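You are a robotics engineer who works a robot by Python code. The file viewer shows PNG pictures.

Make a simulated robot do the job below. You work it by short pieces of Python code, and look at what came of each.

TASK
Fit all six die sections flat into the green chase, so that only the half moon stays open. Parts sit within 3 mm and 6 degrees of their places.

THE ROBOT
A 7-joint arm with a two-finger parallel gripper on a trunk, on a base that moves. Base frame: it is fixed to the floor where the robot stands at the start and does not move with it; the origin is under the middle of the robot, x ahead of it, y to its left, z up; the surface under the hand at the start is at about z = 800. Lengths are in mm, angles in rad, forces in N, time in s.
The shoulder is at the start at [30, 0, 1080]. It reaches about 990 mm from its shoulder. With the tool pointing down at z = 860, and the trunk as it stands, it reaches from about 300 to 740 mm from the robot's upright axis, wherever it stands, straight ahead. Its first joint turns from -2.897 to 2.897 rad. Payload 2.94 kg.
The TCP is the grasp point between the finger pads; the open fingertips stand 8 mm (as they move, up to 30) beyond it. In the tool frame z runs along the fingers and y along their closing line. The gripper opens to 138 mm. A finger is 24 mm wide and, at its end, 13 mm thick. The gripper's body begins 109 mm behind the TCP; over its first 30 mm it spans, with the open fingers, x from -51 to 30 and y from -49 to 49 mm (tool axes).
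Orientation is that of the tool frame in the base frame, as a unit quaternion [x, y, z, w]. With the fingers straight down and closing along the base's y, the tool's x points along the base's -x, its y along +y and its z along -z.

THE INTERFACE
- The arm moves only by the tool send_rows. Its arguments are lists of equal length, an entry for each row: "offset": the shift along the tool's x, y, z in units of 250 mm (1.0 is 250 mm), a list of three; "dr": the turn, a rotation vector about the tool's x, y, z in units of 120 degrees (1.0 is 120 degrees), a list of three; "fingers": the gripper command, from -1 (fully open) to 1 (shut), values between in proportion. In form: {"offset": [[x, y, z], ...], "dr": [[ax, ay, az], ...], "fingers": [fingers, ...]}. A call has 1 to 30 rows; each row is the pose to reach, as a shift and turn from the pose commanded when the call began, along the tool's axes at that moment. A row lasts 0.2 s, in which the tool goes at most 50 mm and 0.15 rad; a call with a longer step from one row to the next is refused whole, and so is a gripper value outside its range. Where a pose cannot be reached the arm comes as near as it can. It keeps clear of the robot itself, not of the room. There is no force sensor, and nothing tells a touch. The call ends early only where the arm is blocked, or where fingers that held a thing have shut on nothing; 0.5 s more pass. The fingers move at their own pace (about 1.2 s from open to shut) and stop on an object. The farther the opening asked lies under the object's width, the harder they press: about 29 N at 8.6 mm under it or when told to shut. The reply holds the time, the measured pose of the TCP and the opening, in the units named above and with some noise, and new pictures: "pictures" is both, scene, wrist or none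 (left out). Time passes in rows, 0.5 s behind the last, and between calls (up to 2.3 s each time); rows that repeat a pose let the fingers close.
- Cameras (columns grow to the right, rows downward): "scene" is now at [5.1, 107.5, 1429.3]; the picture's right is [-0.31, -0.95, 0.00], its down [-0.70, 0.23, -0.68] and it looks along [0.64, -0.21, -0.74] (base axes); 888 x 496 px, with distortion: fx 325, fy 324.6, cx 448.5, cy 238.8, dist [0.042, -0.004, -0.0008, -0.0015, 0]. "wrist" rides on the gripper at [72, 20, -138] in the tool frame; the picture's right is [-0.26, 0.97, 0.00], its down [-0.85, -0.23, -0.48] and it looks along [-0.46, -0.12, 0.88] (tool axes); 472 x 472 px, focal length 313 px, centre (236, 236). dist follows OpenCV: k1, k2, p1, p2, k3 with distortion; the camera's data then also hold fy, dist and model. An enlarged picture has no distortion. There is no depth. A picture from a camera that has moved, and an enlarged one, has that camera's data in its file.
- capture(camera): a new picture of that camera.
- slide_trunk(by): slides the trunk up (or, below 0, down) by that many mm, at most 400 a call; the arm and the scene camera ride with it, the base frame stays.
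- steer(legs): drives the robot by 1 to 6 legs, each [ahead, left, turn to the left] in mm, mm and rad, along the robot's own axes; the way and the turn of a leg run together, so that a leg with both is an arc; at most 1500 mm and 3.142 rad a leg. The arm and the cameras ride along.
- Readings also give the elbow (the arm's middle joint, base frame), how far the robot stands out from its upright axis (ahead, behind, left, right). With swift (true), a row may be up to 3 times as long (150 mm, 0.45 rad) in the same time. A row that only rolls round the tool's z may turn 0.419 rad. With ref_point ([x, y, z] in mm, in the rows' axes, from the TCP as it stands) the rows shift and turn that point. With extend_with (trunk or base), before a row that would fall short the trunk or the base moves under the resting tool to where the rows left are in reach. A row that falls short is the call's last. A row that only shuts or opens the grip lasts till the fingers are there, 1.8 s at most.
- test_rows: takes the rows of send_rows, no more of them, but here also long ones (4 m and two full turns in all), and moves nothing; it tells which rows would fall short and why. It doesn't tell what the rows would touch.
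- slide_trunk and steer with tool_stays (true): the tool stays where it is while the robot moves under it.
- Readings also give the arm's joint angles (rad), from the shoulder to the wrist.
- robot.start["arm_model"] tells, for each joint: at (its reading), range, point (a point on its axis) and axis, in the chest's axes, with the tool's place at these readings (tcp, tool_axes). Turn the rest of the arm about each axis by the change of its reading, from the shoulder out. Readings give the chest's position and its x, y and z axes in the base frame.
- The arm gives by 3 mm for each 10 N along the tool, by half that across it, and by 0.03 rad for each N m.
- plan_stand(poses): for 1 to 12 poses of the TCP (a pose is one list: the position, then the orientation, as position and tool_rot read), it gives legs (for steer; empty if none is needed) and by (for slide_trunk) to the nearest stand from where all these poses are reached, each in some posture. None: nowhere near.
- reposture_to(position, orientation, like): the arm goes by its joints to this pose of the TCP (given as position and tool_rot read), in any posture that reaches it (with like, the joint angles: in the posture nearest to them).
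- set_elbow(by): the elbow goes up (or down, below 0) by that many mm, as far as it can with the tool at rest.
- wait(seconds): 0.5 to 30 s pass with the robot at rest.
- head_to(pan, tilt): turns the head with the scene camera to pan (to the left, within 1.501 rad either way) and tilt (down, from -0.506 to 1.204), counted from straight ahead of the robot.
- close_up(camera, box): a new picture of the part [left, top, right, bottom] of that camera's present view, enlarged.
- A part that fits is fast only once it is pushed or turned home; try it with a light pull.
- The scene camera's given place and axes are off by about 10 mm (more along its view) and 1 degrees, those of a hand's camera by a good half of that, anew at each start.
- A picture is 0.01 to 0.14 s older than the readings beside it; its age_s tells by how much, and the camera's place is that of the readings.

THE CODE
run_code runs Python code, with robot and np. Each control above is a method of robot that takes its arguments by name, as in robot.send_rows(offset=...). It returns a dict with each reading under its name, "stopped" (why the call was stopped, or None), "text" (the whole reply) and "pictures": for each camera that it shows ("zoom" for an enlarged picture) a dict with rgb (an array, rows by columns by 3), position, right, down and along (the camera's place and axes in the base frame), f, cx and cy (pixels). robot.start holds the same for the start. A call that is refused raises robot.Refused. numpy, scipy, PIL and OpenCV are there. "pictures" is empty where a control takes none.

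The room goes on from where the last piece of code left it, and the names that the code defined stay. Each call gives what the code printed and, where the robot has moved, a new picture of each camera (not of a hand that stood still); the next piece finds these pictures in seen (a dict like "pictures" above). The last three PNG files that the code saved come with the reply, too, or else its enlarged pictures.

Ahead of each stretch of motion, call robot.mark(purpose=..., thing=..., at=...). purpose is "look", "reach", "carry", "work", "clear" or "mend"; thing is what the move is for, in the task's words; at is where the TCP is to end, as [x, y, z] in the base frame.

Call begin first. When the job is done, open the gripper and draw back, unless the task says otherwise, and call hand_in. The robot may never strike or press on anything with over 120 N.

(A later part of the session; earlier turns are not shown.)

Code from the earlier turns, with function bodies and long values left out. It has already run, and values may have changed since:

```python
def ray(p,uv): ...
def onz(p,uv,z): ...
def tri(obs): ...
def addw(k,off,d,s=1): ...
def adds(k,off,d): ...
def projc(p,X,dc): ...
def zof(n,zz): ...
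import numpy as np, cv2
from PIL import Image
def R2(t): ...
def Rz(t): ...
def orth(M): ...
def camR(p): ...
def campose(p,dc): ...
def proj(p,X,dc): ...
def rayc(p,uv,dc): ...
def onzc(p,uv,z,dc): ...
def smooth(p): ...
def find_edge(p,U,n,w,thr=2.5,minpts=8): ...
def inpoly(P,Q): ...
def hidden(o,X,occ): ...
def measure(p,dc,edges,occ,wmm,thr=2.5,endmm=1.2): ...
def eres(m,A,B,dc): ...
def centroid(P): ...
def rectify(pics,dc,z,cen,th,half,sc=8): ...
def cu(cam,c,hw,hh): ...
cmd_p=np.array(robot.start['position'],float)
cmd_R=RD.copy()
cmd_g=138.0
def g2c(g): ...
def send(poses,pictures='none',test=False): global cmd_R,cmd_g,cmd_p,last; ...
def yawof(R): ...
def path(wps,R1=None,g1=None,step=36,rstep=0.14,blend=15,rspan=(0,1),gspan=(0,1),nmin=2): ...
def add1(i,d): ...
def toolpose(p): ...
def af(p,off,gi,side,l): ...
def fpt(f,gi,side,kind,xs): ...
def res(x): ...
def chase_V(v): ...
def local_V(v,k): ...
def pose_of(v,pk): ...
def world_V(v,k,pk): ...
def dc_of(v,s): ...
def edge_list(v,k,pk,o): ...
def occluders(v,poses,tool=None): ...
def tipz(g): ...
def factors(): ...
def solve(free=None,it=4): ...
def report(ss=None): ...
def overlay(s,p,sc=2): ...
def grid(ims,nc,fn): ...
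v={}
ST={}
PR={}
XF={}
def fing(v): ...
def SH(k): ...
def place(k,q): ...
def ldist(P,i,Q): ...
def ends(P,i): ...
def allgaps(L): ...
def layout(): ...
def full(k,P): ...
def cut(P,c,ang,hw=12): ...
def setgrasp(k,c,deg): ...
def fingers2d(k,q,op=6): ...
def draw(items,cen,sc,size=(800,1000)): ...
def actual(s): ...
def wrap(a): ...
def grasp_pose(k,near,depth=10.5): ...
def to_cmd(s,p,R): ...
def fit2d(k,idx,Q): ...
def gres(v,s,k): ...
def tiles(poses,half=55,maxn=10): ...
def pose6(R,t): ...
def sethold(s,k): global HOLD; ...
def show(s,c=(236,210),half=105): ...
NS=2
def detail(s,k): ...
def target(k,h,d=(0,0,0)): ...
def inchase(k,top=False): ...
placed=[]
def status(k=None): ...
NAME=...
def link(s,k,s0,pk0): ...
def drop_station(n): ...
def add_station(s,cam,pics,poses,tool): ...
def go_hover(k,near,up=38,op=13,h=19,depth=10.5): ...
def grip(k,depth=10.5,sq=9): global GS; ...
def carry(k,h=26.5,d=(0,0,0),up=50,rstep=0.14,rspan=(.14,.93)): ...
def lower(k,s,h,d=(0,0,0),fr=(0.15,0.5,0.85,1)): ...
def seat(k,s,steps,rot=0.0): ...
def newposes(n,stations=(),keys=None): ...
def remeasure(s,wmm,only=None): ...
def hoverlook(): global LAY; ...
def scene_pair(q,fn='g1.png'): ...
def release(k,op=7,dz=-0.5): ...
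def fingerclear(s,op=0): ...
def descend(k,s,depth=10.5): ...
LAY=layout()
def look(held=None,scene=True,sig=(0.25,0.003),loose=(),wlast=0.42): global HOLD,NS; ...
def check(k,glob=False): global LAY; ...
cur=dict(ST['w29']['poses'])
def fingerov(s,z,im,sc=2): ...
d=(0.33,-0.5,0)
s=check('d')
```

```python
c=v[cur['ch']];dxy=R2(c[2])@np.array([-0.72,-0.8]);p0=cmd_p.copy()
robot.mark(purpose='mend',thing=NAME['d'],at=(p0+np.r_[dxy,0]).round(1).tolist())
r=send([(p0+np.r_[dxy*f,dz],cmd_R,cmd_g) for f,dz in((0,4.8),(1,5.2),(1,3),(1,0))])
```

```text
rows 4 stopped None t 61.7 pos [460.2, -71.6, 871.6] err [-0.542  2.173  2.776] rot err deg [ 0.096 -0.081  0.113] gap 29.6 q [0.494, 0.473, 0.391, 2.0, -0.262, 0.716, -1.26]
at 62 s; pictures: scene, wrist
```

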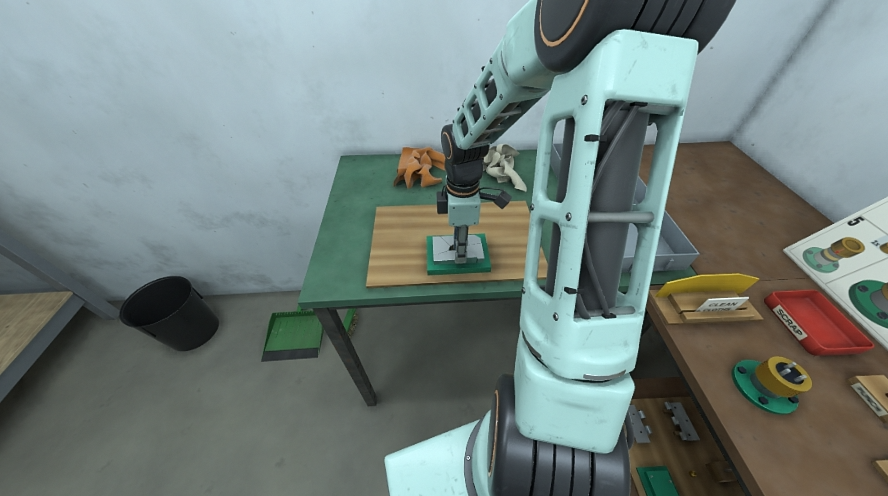

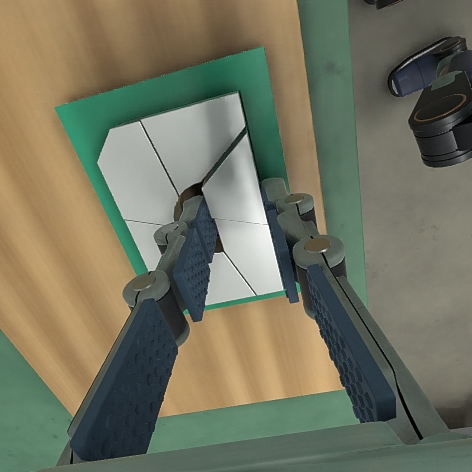

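```python
s=check('d');fingerclear(s,0);fingerclear(s,1.75)
```

```text
w40 ch:13/0.03/0.13 a:13/0.01/0.13 b:6/0.06/0.28 c:3/0.14/0.17 d:9/0.12/0.24 e:13/0.15/0.28 f:7/0.07/0.09
s40 ch:5/0.05/0.17 a:4/0.02/0.09 b:4/0.04/0.09 c:2/0.02/0.09 d:3/0.09/0.45 e:3/0.15/0.87 f:4/0.14/0.77
w40 tool [460.309 -71.534 871.166] off cmd [-0.433  2.239  2.342] rot off [ 0.155 -0.002  0.06 ]
 held [454.893 -82.525 827.501] tilt,yaw [  0.05   -0.238 167.418] | change in hand [ 0.18  -0.082 -0.075] [ 0.04  -0.087 -0.105]
chase shift [-0.068  0.167 -0.   ]
a from its place [0.476 0.018] deg -0.04 above floor -0.0
e from its place [ 0.103 -0.568] deg 0.03 above floor -0.0
c from its place [ 0.067 -0.374] deg -0.14 above floor -0.0
b from its place [0.264 0.422] deg -0.02 above floor -0.0
f from its place [0.017 0.458] deg 0.12 above floor -0.0
{'a-w2': [0.13, 0.19], 'a-w3': [0.3, 0.3], 'a-w4': [0.65, 0.64], 'e-w4': [0.04, 0.06], 'e-w0': [0.73, 0.76], 'f-w0': [0.68, 0.54], 'f-w1': [0.2, 0.15], 'b-w1': [0.2, 0.2], 'b-w2': [0.3, 0.38], 'c-w2': [0.5, 0.61], 'a-e': [1.14, 1.04], 'f-b': [0.82, 0.9], 'b-c': [1.15, 1.22], 'c-a': [0.15, 0.02]}
d from its place [0.087 0.565] deg 0.07 above floor 6.92
{'d-w0': [0.74, 0.68], 'e-d': [1.55, 1.54], 'd-f': [0.53, 0.53]}
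finger -1 X -10.0 3.2 Y -15.1 9.0 tip above floor 20.8 {'a': 2.6, 'e': 3.4, 'c': 6.2, 'b': 8.9, 'f': 0.3}
finger 1 X -52.6 -39.4 Y -15.3 8.8 tip above floor 20.7 {'a': 44.5, 'e': 23.7, 'c': 45.1, 'b': 33.2, 'f': 0.0}
finger -1 X -10.0 4.9 Y -15.1 9.0 tip above floor 20.8 {'a': 1.2, 'e': 3.3, 'c': 4.8, 'b': 8.8, 'f': 0.3}
finger 1 X -54.3 -39.4 Y -15.3 8.8 tip above floor 20.7 {'a': 44.5, 'e': 23.7, 'c': 45.1, 'b': 33.2, 'f': 0.0}
at 62 s; pictures: ov.png
```

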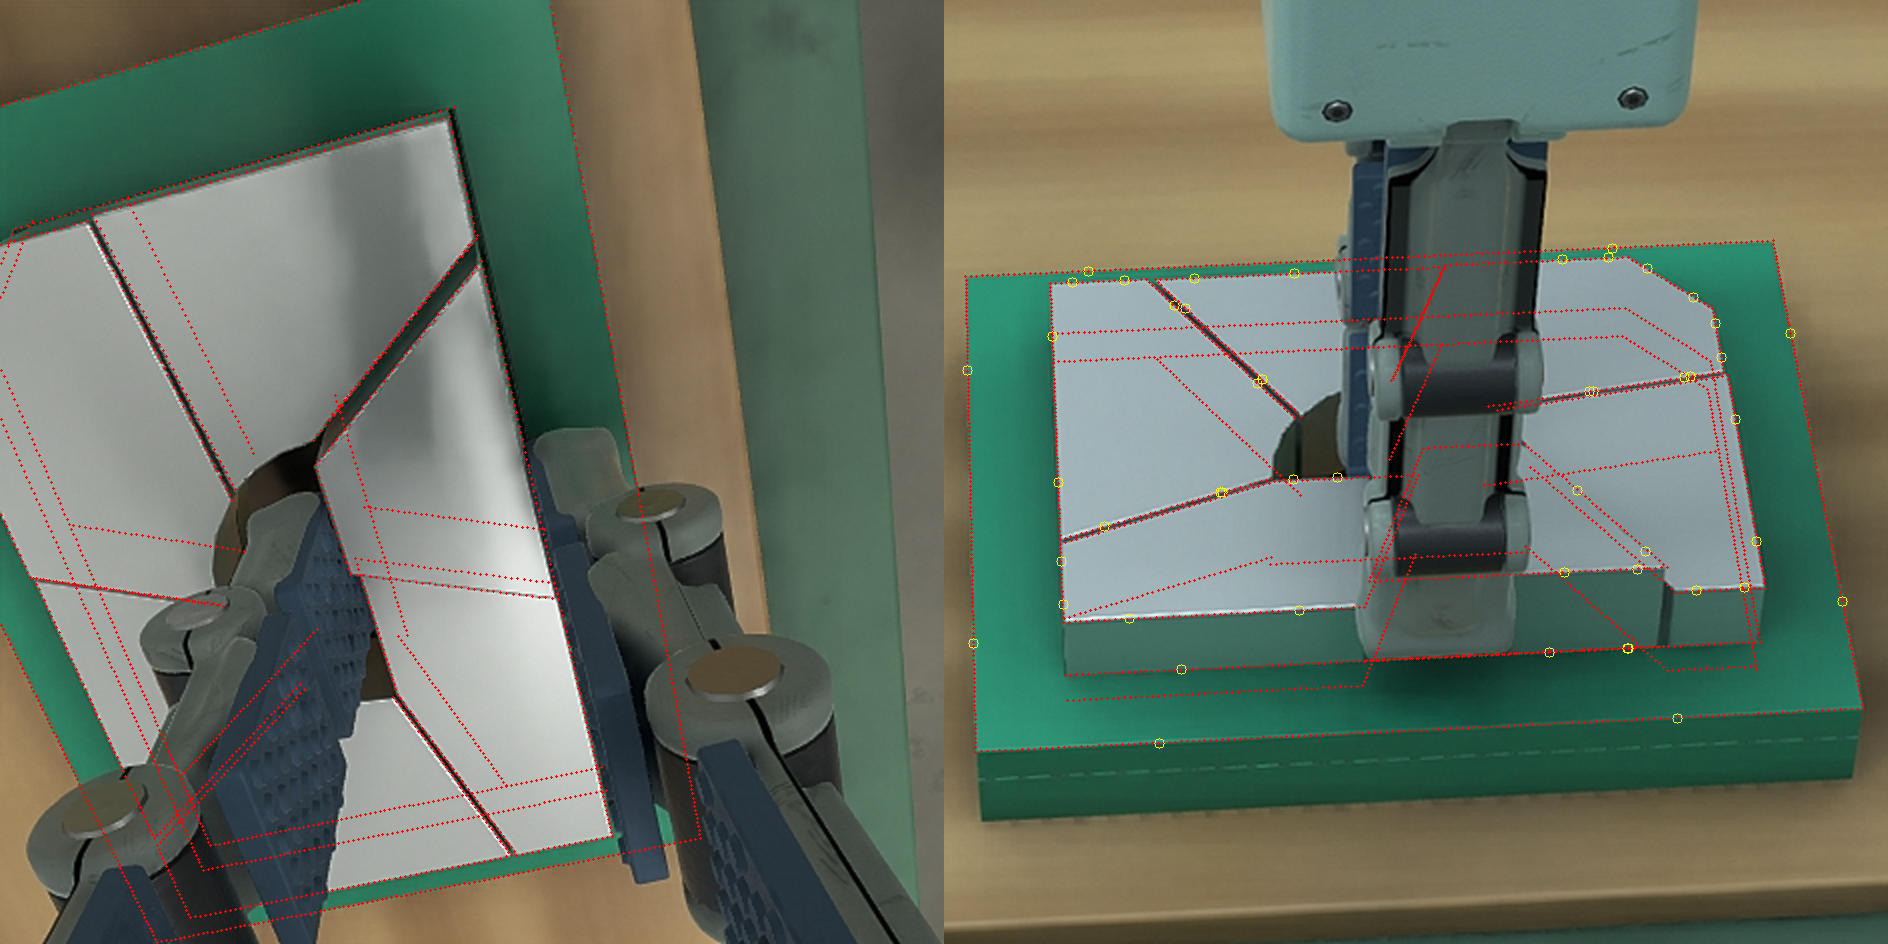

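```python
dxy=R2(c[2])@np.array([0.4,-1.0]);p0=cmd_p.copy()
robot.mark(purpose='carry',thing=NAME['d'],at=(p0+np.r_[dxy,-3.9]).round(1).tolist())
r=send([(p0+np.r_[dxy*f,dz],cmd_R,cmd_g) for f,dz in((1,2.0),(1,0.5),(1,-2),(1,-3.9))])
```

```text
rows 4 stopped None t 62.7 pos [460.2, -72.1, 869.8] err [-0.675  2.742  4.876] rot err deg [ 0.236 -0.262 -0.048] gap 29.6 q [0.497, 0.475, 0.391, 2.002, -0.262, 0.709, -1.264]
at 63 s; pictures: scene, wrist
```

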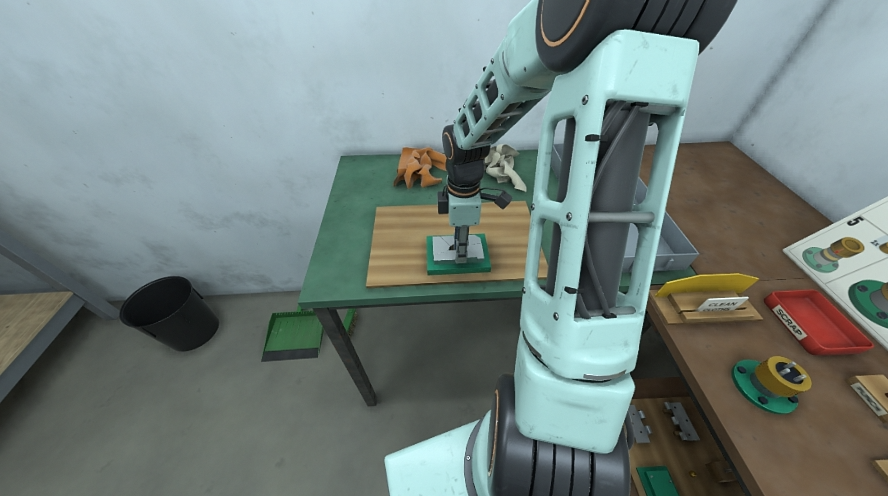

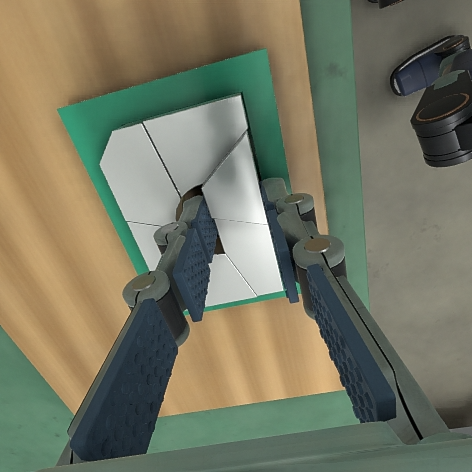

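```python
s=check('d');fingerclear(s,0);fingerclear(s,1.75)
```

```text
w41 ch:17/0.02/0.10 a:11/0.02/0.14 b:6/0.10/0.29 c:3/0.12/0.16 d:7/0.10/0.27 e:11/0.05/0.37 f:4/0.06/0.13
s41 ch:5/0.09/0.38 a:4/0.02/0.07 b:4/0.04/0.19 c:2/0.03/0.09 d:2/0.11/0.21 e:3/0.13/0.87 f:3/0.29/0.42
w41 tool [460.754 -73.039 870.884] off cmd [-0.121  1.804  5.96 ] rot off [ 0.254 -0.283  0.094]
 held [455.568 -83.841 827.138] tilt,yaw [  0.16   -0.482 167.135] | change in hand [-0.114  0.02   0.036] [-0.038 -0.002  0.317]
chase shift [0.003 0.093 0.   ]
a from its place [0.48  0.008] deg -0.03 above floor -0.0
e from its place [ 0.031 -0.545] deg 0.04 above floor -0.0
c from its place [ 0.054 -0.384] deg -0.09 above floor -0.0
b from its place [0.224 0.426] deg -0.03 above floor -0.0
f from its place [0.613 0.468] deg 0.46 above floor -0.0
{'a-w2': [0.13, 0.18], 'a-w3': [0.29, 0.29], 'a-w4': [0.64, 0.63], 'e-w4': [0.07, 0.08], 'e-w0': [0.66, 0.68], 'f-w0': [1.4, 0.96], 'f-w1': [0.27, 0.12], 'b-w1': [0.19, 0.2], 'b-w2': [0.34, 0.42], 'c-w2': [0.54, 0.6], 'a-e': [1.2, 1.11], 'f-b': [0.15, 0.46], 'b-c': [1.2, 1.22], 'c-a': [0.14, 0.04]}
d from its place [ 0.979 -0.469] deg -0.25 above floor 6.56
{'d-w0': [1.48, 1.7], 'e-d': [0.07, 0.26], 'd-f': [1.61, 1.24]}
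finger -1 X -9.1 4.0 Y -16.3 7.8 tip above floor 20.5 {'a': 1.2, 'e': 2.1, 'c': 6.1, 'b': 10.0, 'f': 0.4}
finger 1 X -51.7 -38.6 Y -16.5 7.6 tip above floor 20.3 {'a': 43.6, 'e': 22.2, 'c': 44.4, 'b': 32.9, 'f': 0.9}
finger -1 X -9.1 5.8 Y -16.3 7.8 tip above floor 20.5 {'a': -0.2, 'e': 2.1, 'c': 4.5, 'b': 10.0, 'f': 0.4}
finger 1 X -53.5 -38.6 Y -16.5 7.6 tip above floor 20.3 {'a': 43.6, 'e': 22.2, 'c': 44.4, 'b': 32.9, 'f': 0.9}
at 63 s; pictures: ov.png
```

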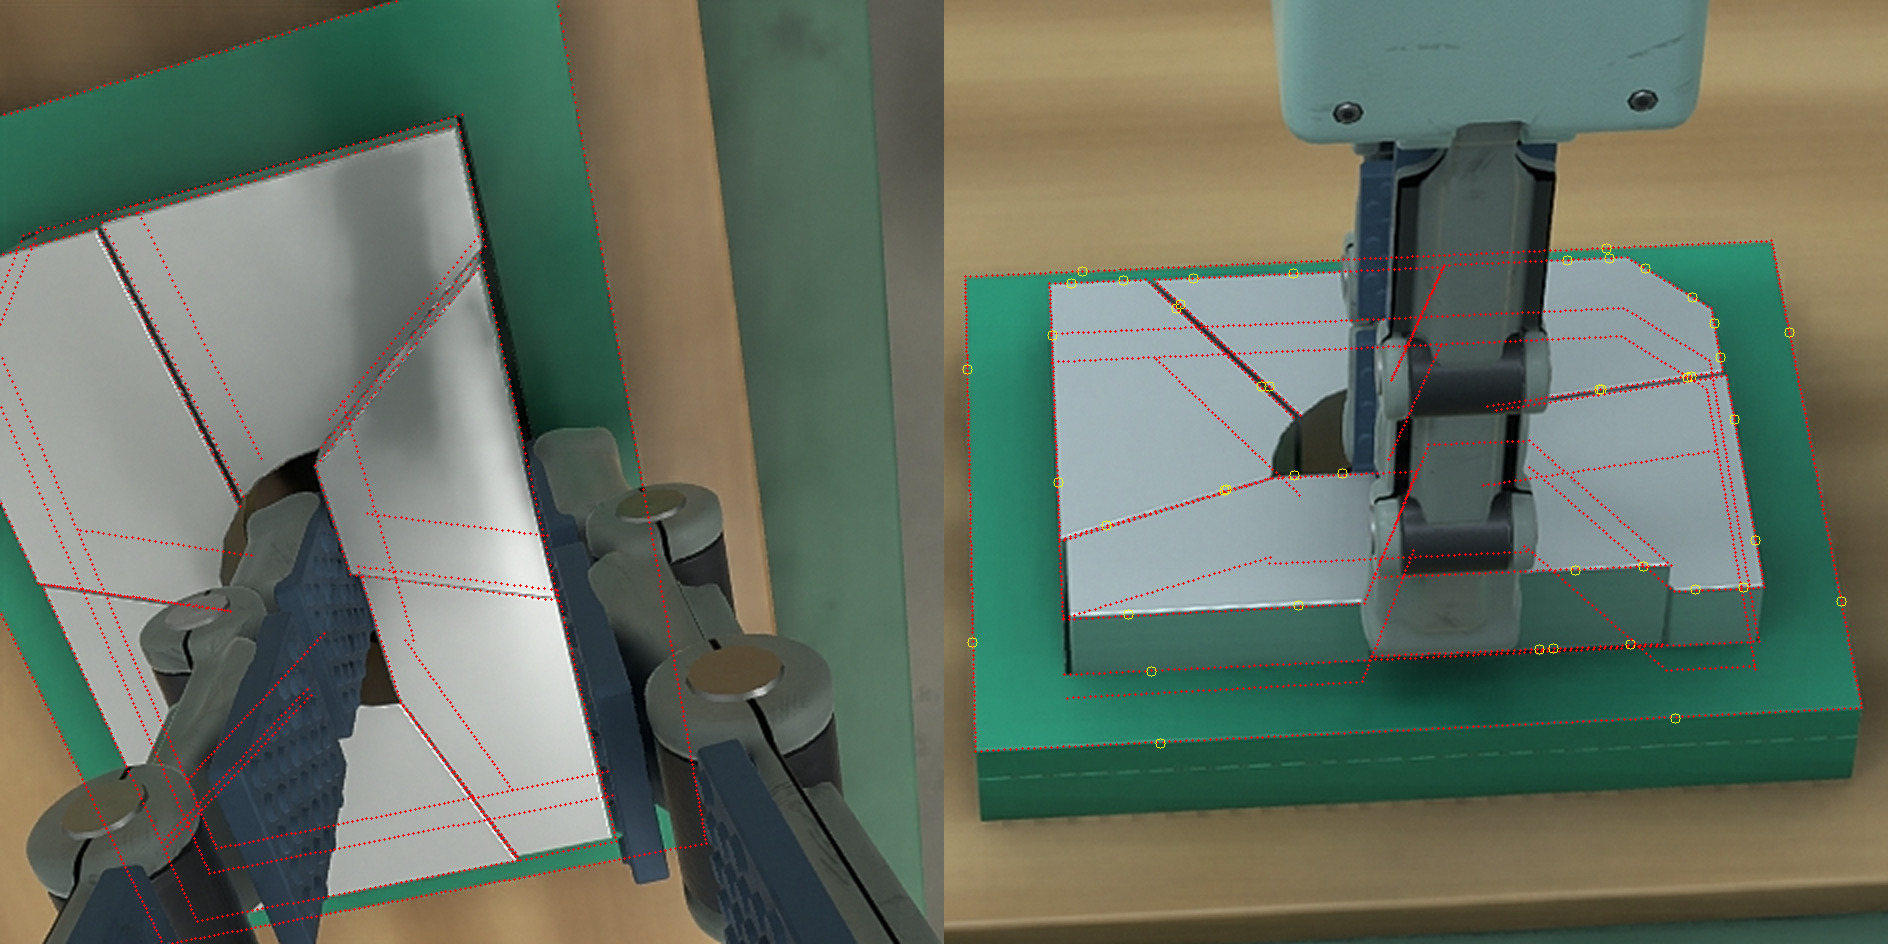

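```python
zs=cu('scene',(459,252),64,36);a=cv2.resize(zs['rgb'][110:410,190:700],None,fx=3.6,fy=3.6,interpolation=cv2.INTER_CUBIC);Image.fromarray(a).save('g1.png')
z1=cu('wrist',(240,255),55,55);z2=cu('wrist',(225,170),55,55)
grid([cv2.resize(z['rgb'],None,fx=2,fy=2,interpolation=cv2.INTER_CUBIC) for z in(z1,z2)],2,'g2.png')
detail('w41','f');detail('s41','f')
```

```text
w41 f (3, 4) [ 0.056 -0.004] 29 22 0
w41 f (3, 4) [0.133 0.04 ] 44 21 0
w41 f (4, 0) [0.115 0.065] 14 57 0
w41 f (3, 4) [0.121 0.029] 44 29 0
s41 f (1, 2) [-0.175 -0.336] 37 85 0.5
s41 f (3, 4) [0.391 0.416] 27 24 0.0
s41 f (4, 0) [0.249 0.203] 11 79 0.0
at 63 s; pictures: g1.png, g2.png
```

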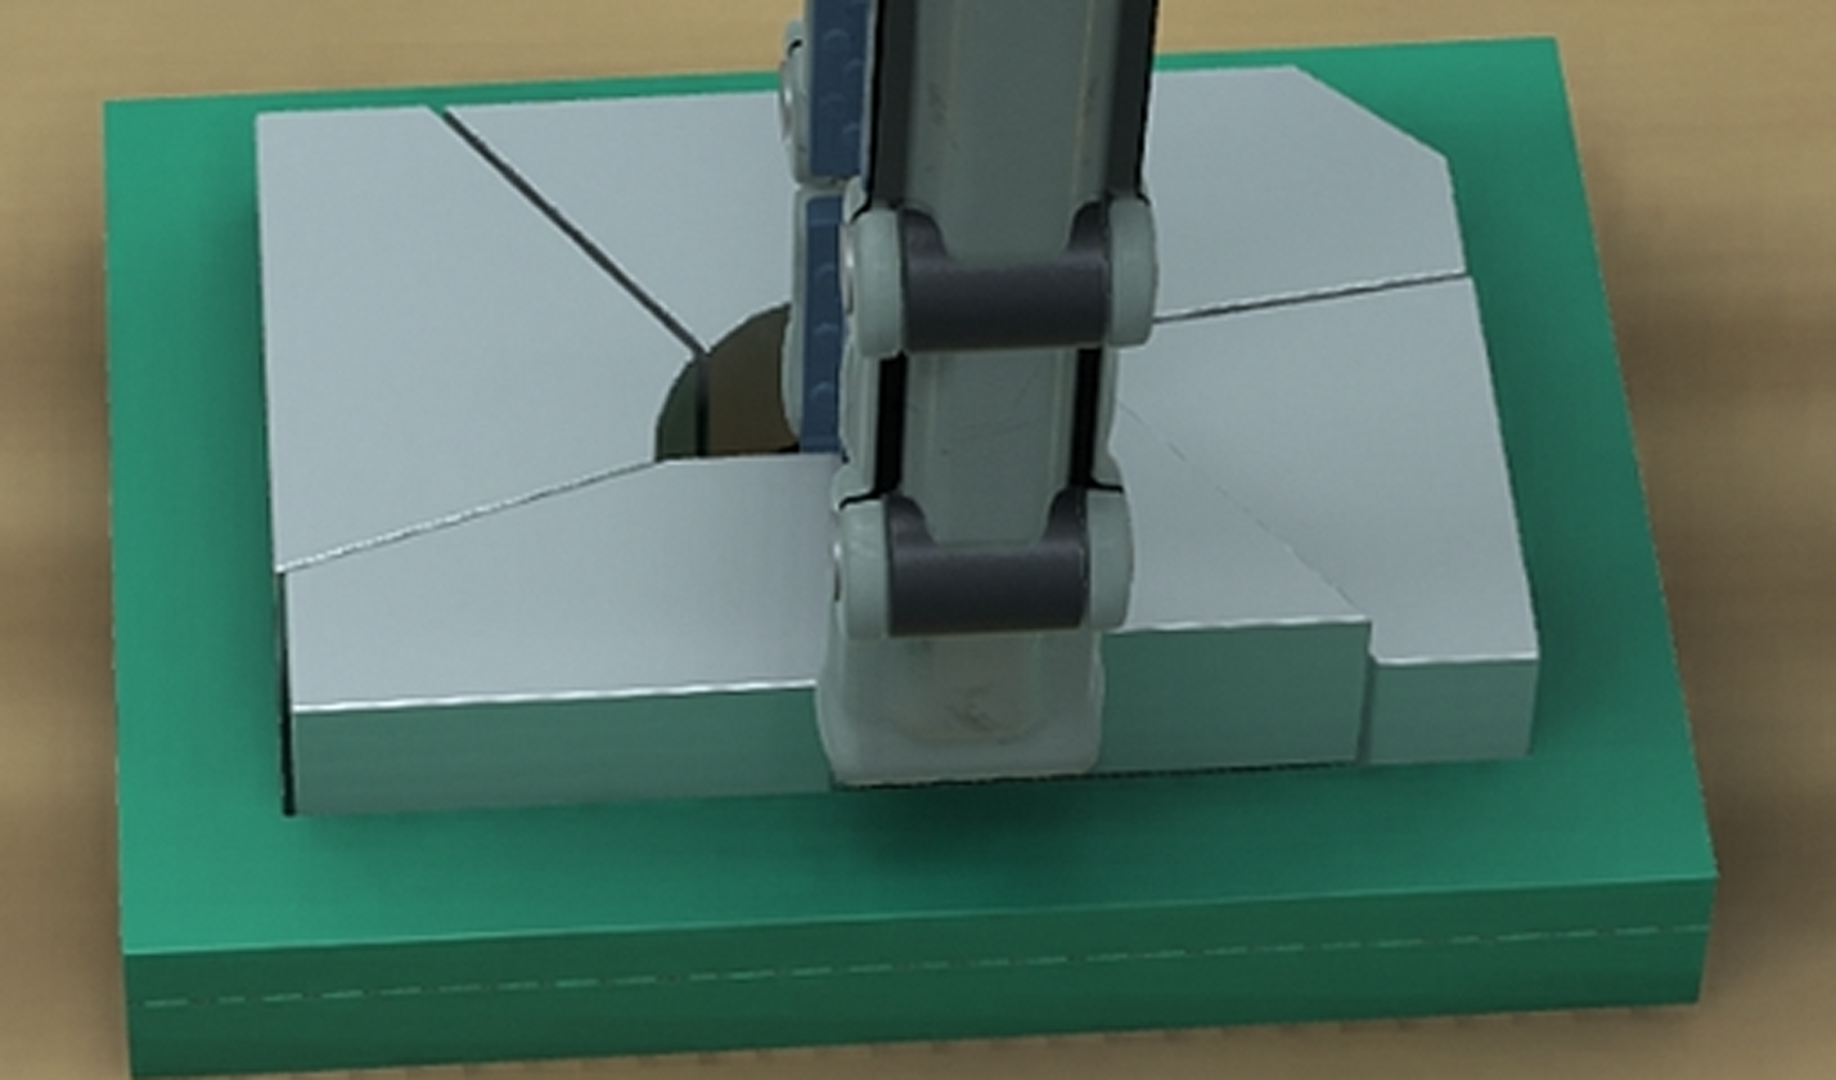

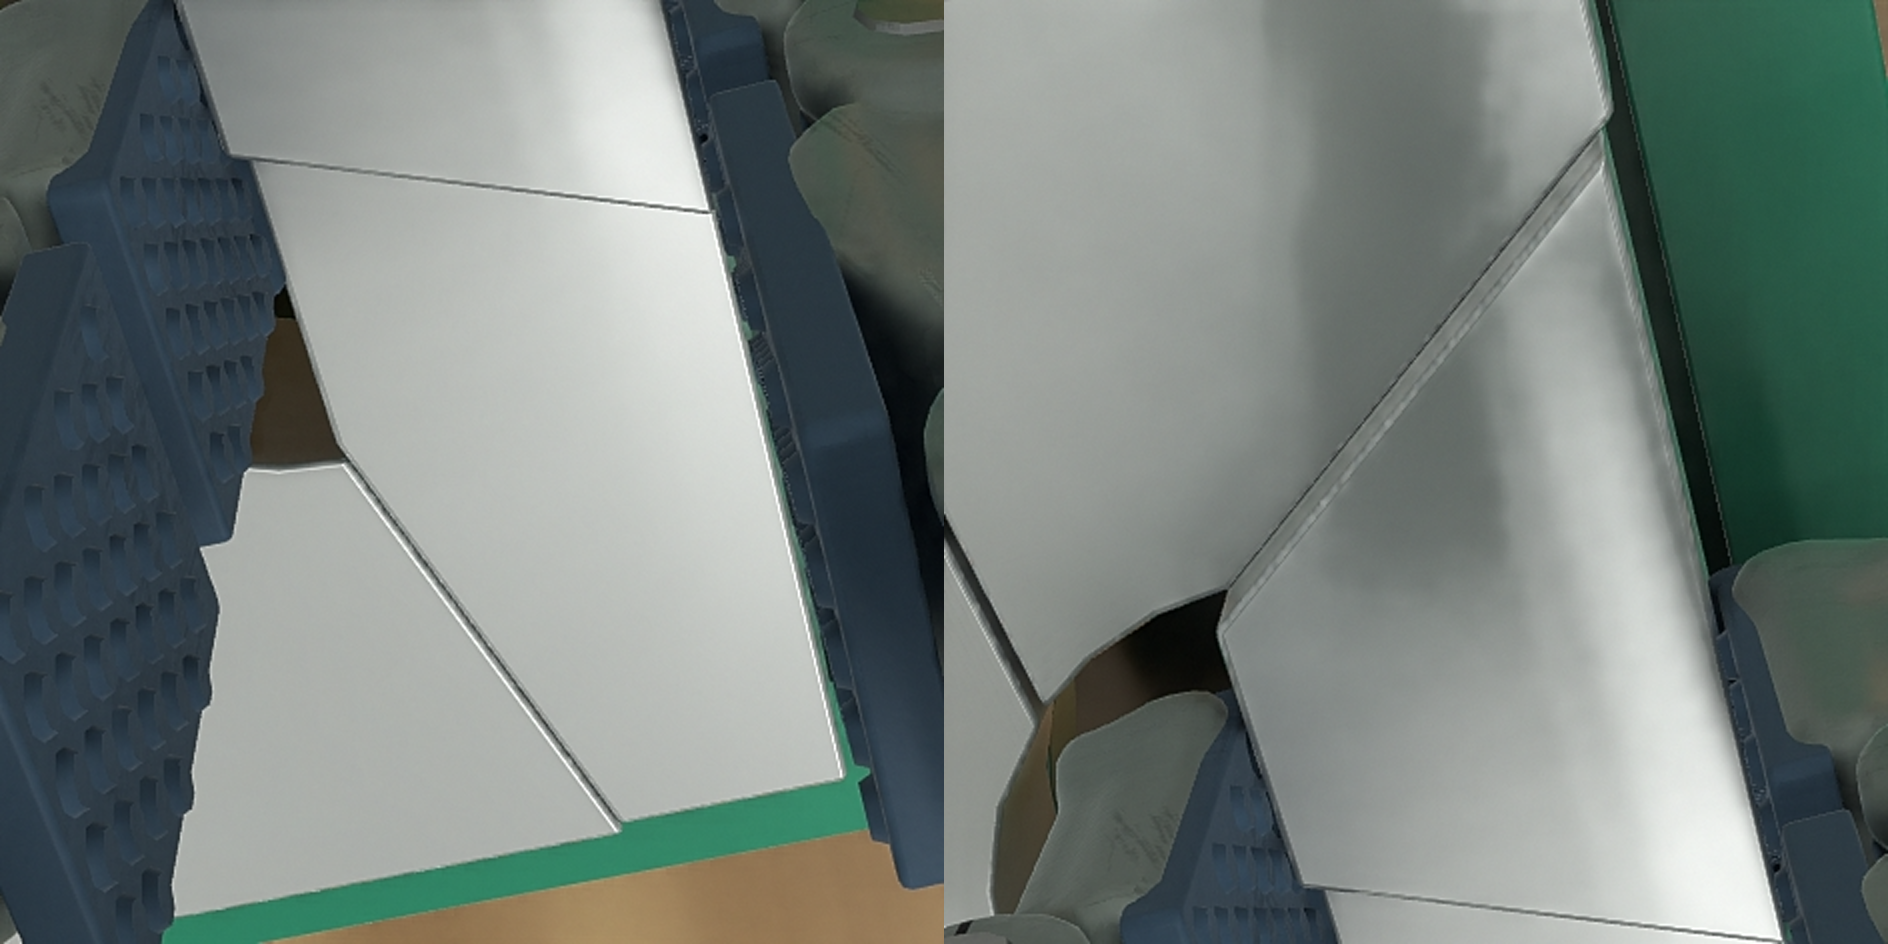

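```python
dxy=R2(c[2])@np.array([-0.5,0.7]);p1=cmd_p+np.r_[dxy,5.5]
robot.mark(purpose='clear',thing=NAME['d'],at=p1.round(1).tolist())
r=send([(p1,cmd_R,cmd_g),(p1,cmd_R,33.6)])
```

```text
rows 2 stopped None t 63.4 pos [459.8, -72.4, 869.6] err [-0.769  1.638 -0.824] rot err deg [-0.316 -0.11  -0.048] gap 33.3 q [0.487, 0.471, 0.386, 2.007, -0.271, 0.707, -1.25]
at 63 s; pictures: scene, wrist
```

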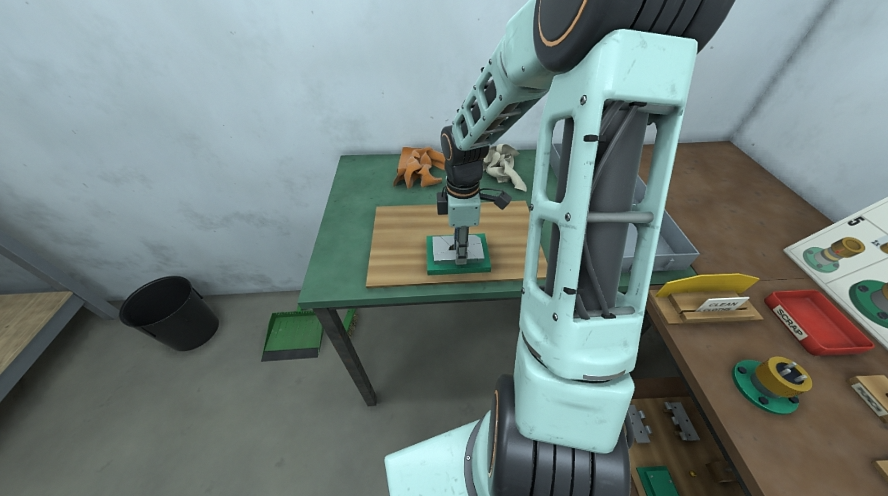

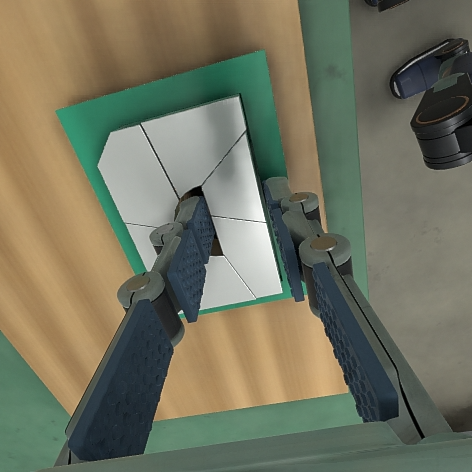

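```python
zs=cu('scene',(459,252),64,36);a=cv2.resize(zs['rgb'][110:410,190:700],None,fx=3.6,fy=3.6,interpolation=cv2.INTER_CUBIC);Image.fromarray(a).save('g1.png')
z1=cu('wrist',(215,200),115,115)
grid([cv2.resize(z1['rgb'],None,fx=2,fy=2,interpolation=cv2.INTER_CUBIC)],1,'g2.png')
```

```text
at 63 s; pictures: g1.png, g2.png
```

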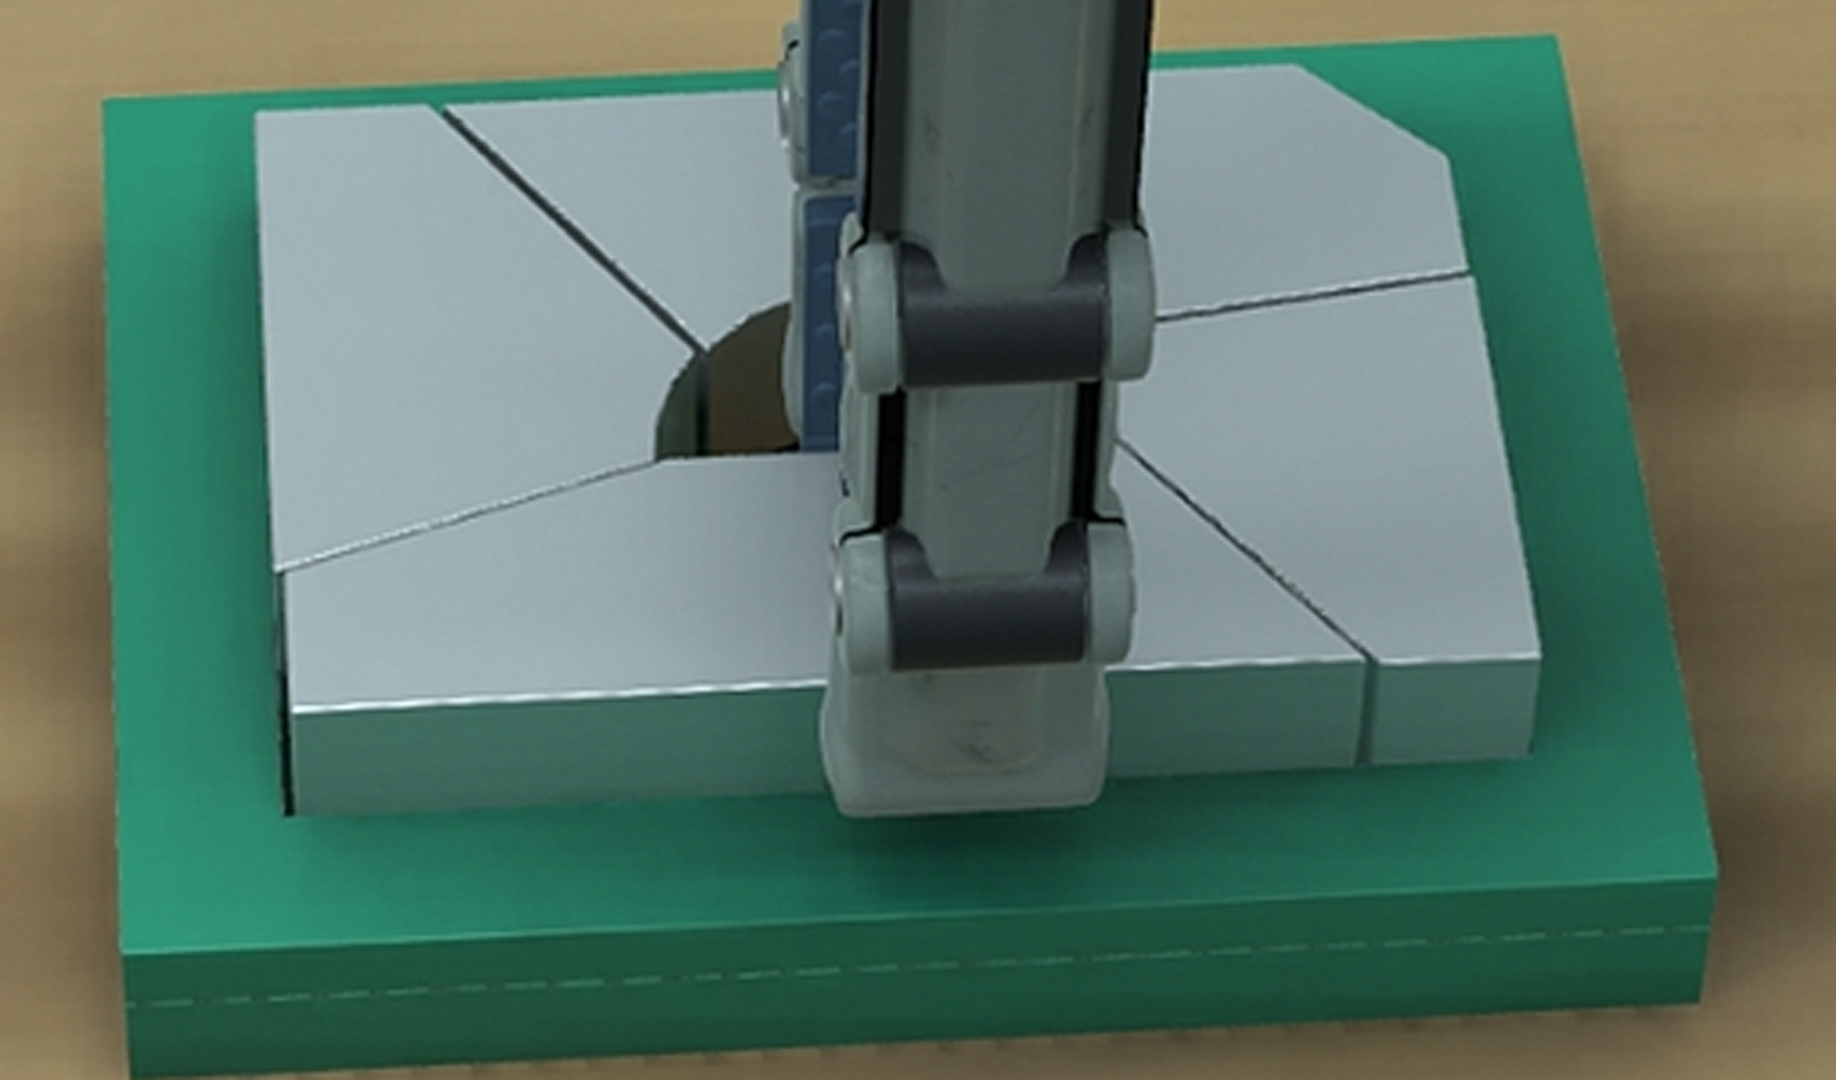

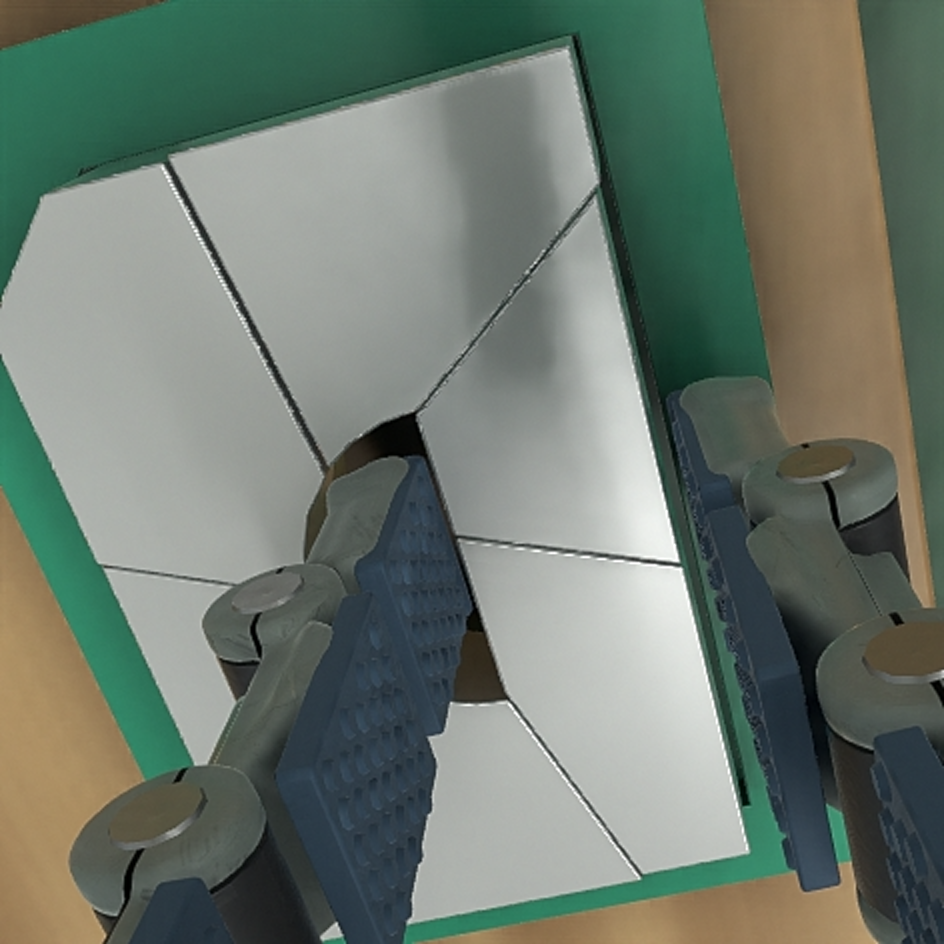

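```python
q=pose6(*pose_of(v,cur['d']));pk='in%d'%NS+'d';v[pk]=q[[0,1,5]];cur['d']=pk;placed.append('d');PR[pk]=(v[pk].copy(),np.array([.5,.5,.01]))
p2=cmd_p+[0,0,150]
robot.mark(purpose='clear',thing='die sections in the green chase',at=p2.round(1).tolist())
r=send(path([p2],None,138,step=28,gspan=(.25,.95)))
```

```text
rows 7 stopped None t 65.3 pos [460.7, -72.5, 1018.8] err [ 0.131  1.538 -1.624] rot err deg [ 0.096 -0.081  0.113] gap 137.9 q [0.56, 0.234, 0.456, 1.838, -0.11, 1.091, -1.386]
at 65 s; pictures: scene, wrist
```

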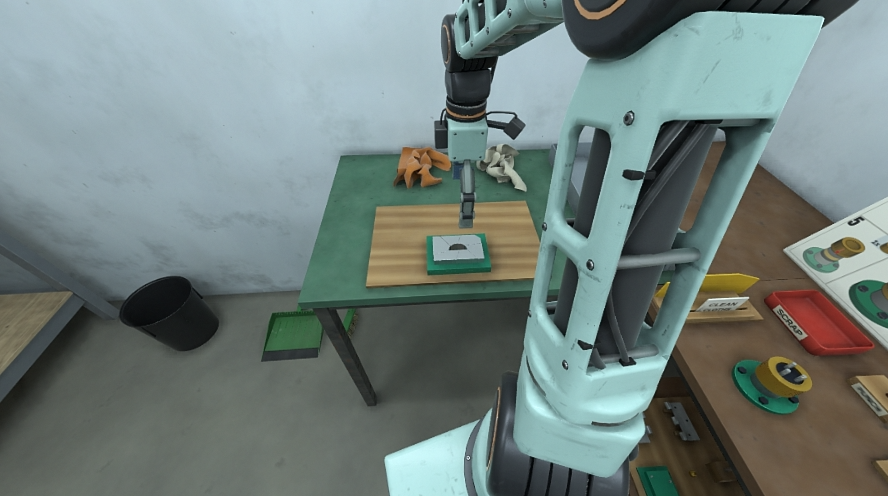

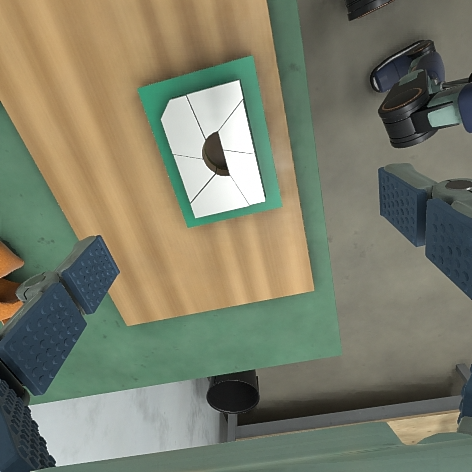

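```python
newposes(NS+1)
for k in 'df': XF.pop(cur[k])
c=v[cur['ch']]
for k,d in(('f',(0.95,-0.4,0.002)),('d',(0.9,-0.3,0))):
    q=LAY[k]+d;v[cur[k]]=np.r_[c[:2]+R2(c[2])@q[:2],c[2]+q[2]];PR[cur[k]]=(v[cur[k]].copy(),np.array([1,1,.02]))
s=look(loose=placed+['ch'],wlast=0.5);status();print('chase shift',v[cur['ch']]-v['pch'])
q='s'+s[1:]
for k in placed:
    pk='fin'+k;v[pk]=pose6(*pose_of(v,cur[k]));PR[pk]=(v[pk].copy(),np.array([3,3,3,.1,.1,.1]));z0=v[pk][2]
    for t in(s,q): ST[t]['poses'][k]=pk
    sd=solve([pk]);print(k,'height over floor %.2f +- %.2f'%(v[pk][2]-z0,sd[pk][2]),'tilt deg',np.degrees(v[pk][3:5]),'+-',np.degrees(sd[pk][3:5]))
zs=cu('scene',(459,252),64,36);Image.fromarray(cv2.resize(zs['rgb'][110:410,190:700],None,fx=3,fy=3,interpolation=cv2.INTER_CUBIC)).save('g1.png')
print(last['text'])
```

```text
w42 ch:17/0.08/0.33 a:14/0.07/0.52 b:10/0.06/0.40 c:10/0.12/0.35 d:14/0.16/0.39 e:12/0.03/0.28 f:15/0.06/0.41
s42 ch:8/0.05/0.11 a:9/0.04/0.30 b:7/0.03/0.17 c:6/0.06/0.44 d:4/0.06/0.43 e:4/0.16/0.83 f:5/0.10/0.60
w42 tool [ 460.591  -71.113 1019.886] off cmd [ 0.022  2.925 -0.538] rot off [ 0.029 -0.202  0.085]
a from its place [0.532 0.031] deg -0.01 above floor -0.0
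e from its place [ 0.139 -0.49 ] deg 0.05 above floor -0.0
c from its place [ 0.104 -0.367] deg 0.01 above floor -0.0
b from its place [0.229 0.4  ] deg 0.02 above floor -0.0
f from its place [ 0.969 -0.631] deg 0.31 above floor -0.0
d from its place [ 1.068 -0.457] deg -0.07 above floor -0.0
{'a-w2': [0.08, 0.12], 'a-w3': [0.27, 0.27], 'a-w4': [0.66, 0.65], 'e-w4': [0.13, 0.13], 'e-w0': [0.77, 0.79], 'd-w0': [1.65, 1.72], 'f-w0': [1.7, 1.4], 'f-w1': [1.34, 1.23], 'b-w1': [0.24, 0.2], 'b-w2': [0.35, 0.41], 'c-w2': [0.54, 0.51], 'a-e': [1.15, 1.05], 'e-d': [0.07, 0.16], 'd-f': [0.57, 0.39], 'f-b': [0.19, 0.36], 'b-c': [1.19, 1.18], 'c-a': [0.13, 0.06]}
chase shift [-0.03   0.271  0.   ]
a height over floor -0.11 +- 0.40 tilt deg [-0.041 -0.139] +- [0.928 1.197]
e height over floor 0.42 +- 0.56 tilt deg [ 0.649 -0.875] +- [1.791 0.955]
c height over floor -0.04 +- 0.65 tilt deg [ 0.167 -0.015] +- [1.148 2.687]
b height over floor 0.17 +- 0.40 tilt deg [-0.12   0.156] +- [1.389 0.692]
f height over floor 0.15 +- 0.16 tilt deg [ 0.087 -0.492] +- [0.441 0.728]
d height over floor 0.14 +- 0.18 tilt deg [ 0.045 -0.181] +- [0.856 0.552]
clock: 65.3
position: [460.7, -72.5, 1018.8]
tool_rot: [-0.613, 0.79, 0.0, 0.002]
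finger_gap: 137.9
joint angles: [0.56, 0.234, 0.456, 1.838, -0.11, 1.091, -1.386]
elbow: [134.7, -47.1, 1420.2]
joints allow a turn about the tool's z of: [4.538, -2.443]
trunk travel left (down, up): [-300.0, 154.0]
robot x, y, heading: [4.3, -1.0, 0.001]
stands out: [552.0, 283.0, 283.0, 283.0]
chest position: [-0.5, -0.6, 1078.6]
chest axes: [[1.0, 0.0, 0.0], [0.0, 1.0, 0.0], [0.0, 0.0, 1.0]]
head pan, tilt: [-0.312, 0.827]
at 65 s; pictures: g1.png
```

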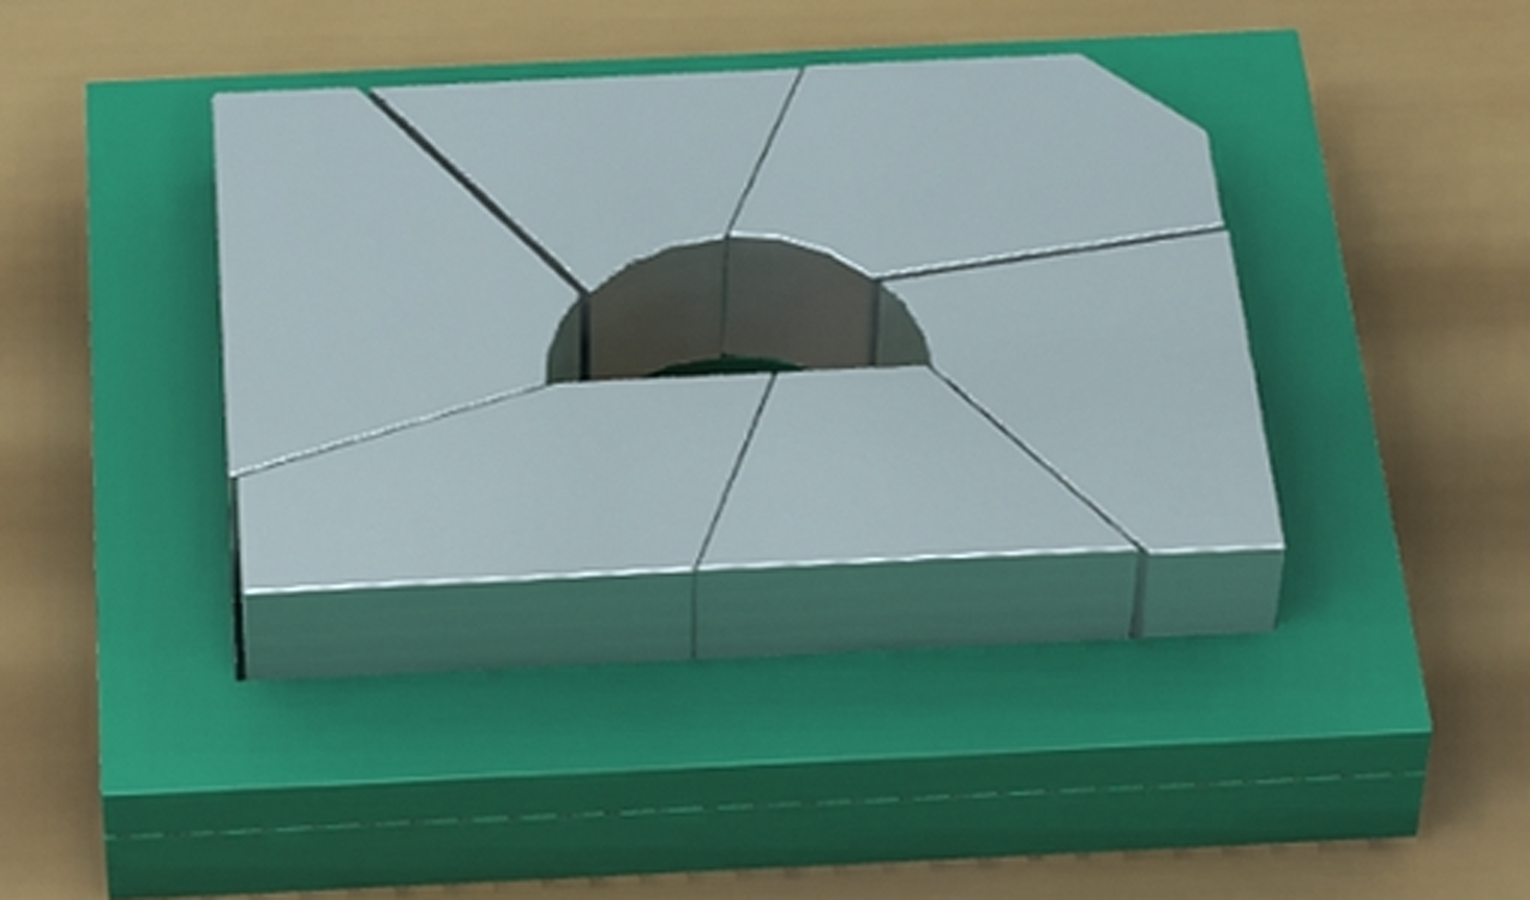

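Request:
hand_in()

```text
Handed in.
```

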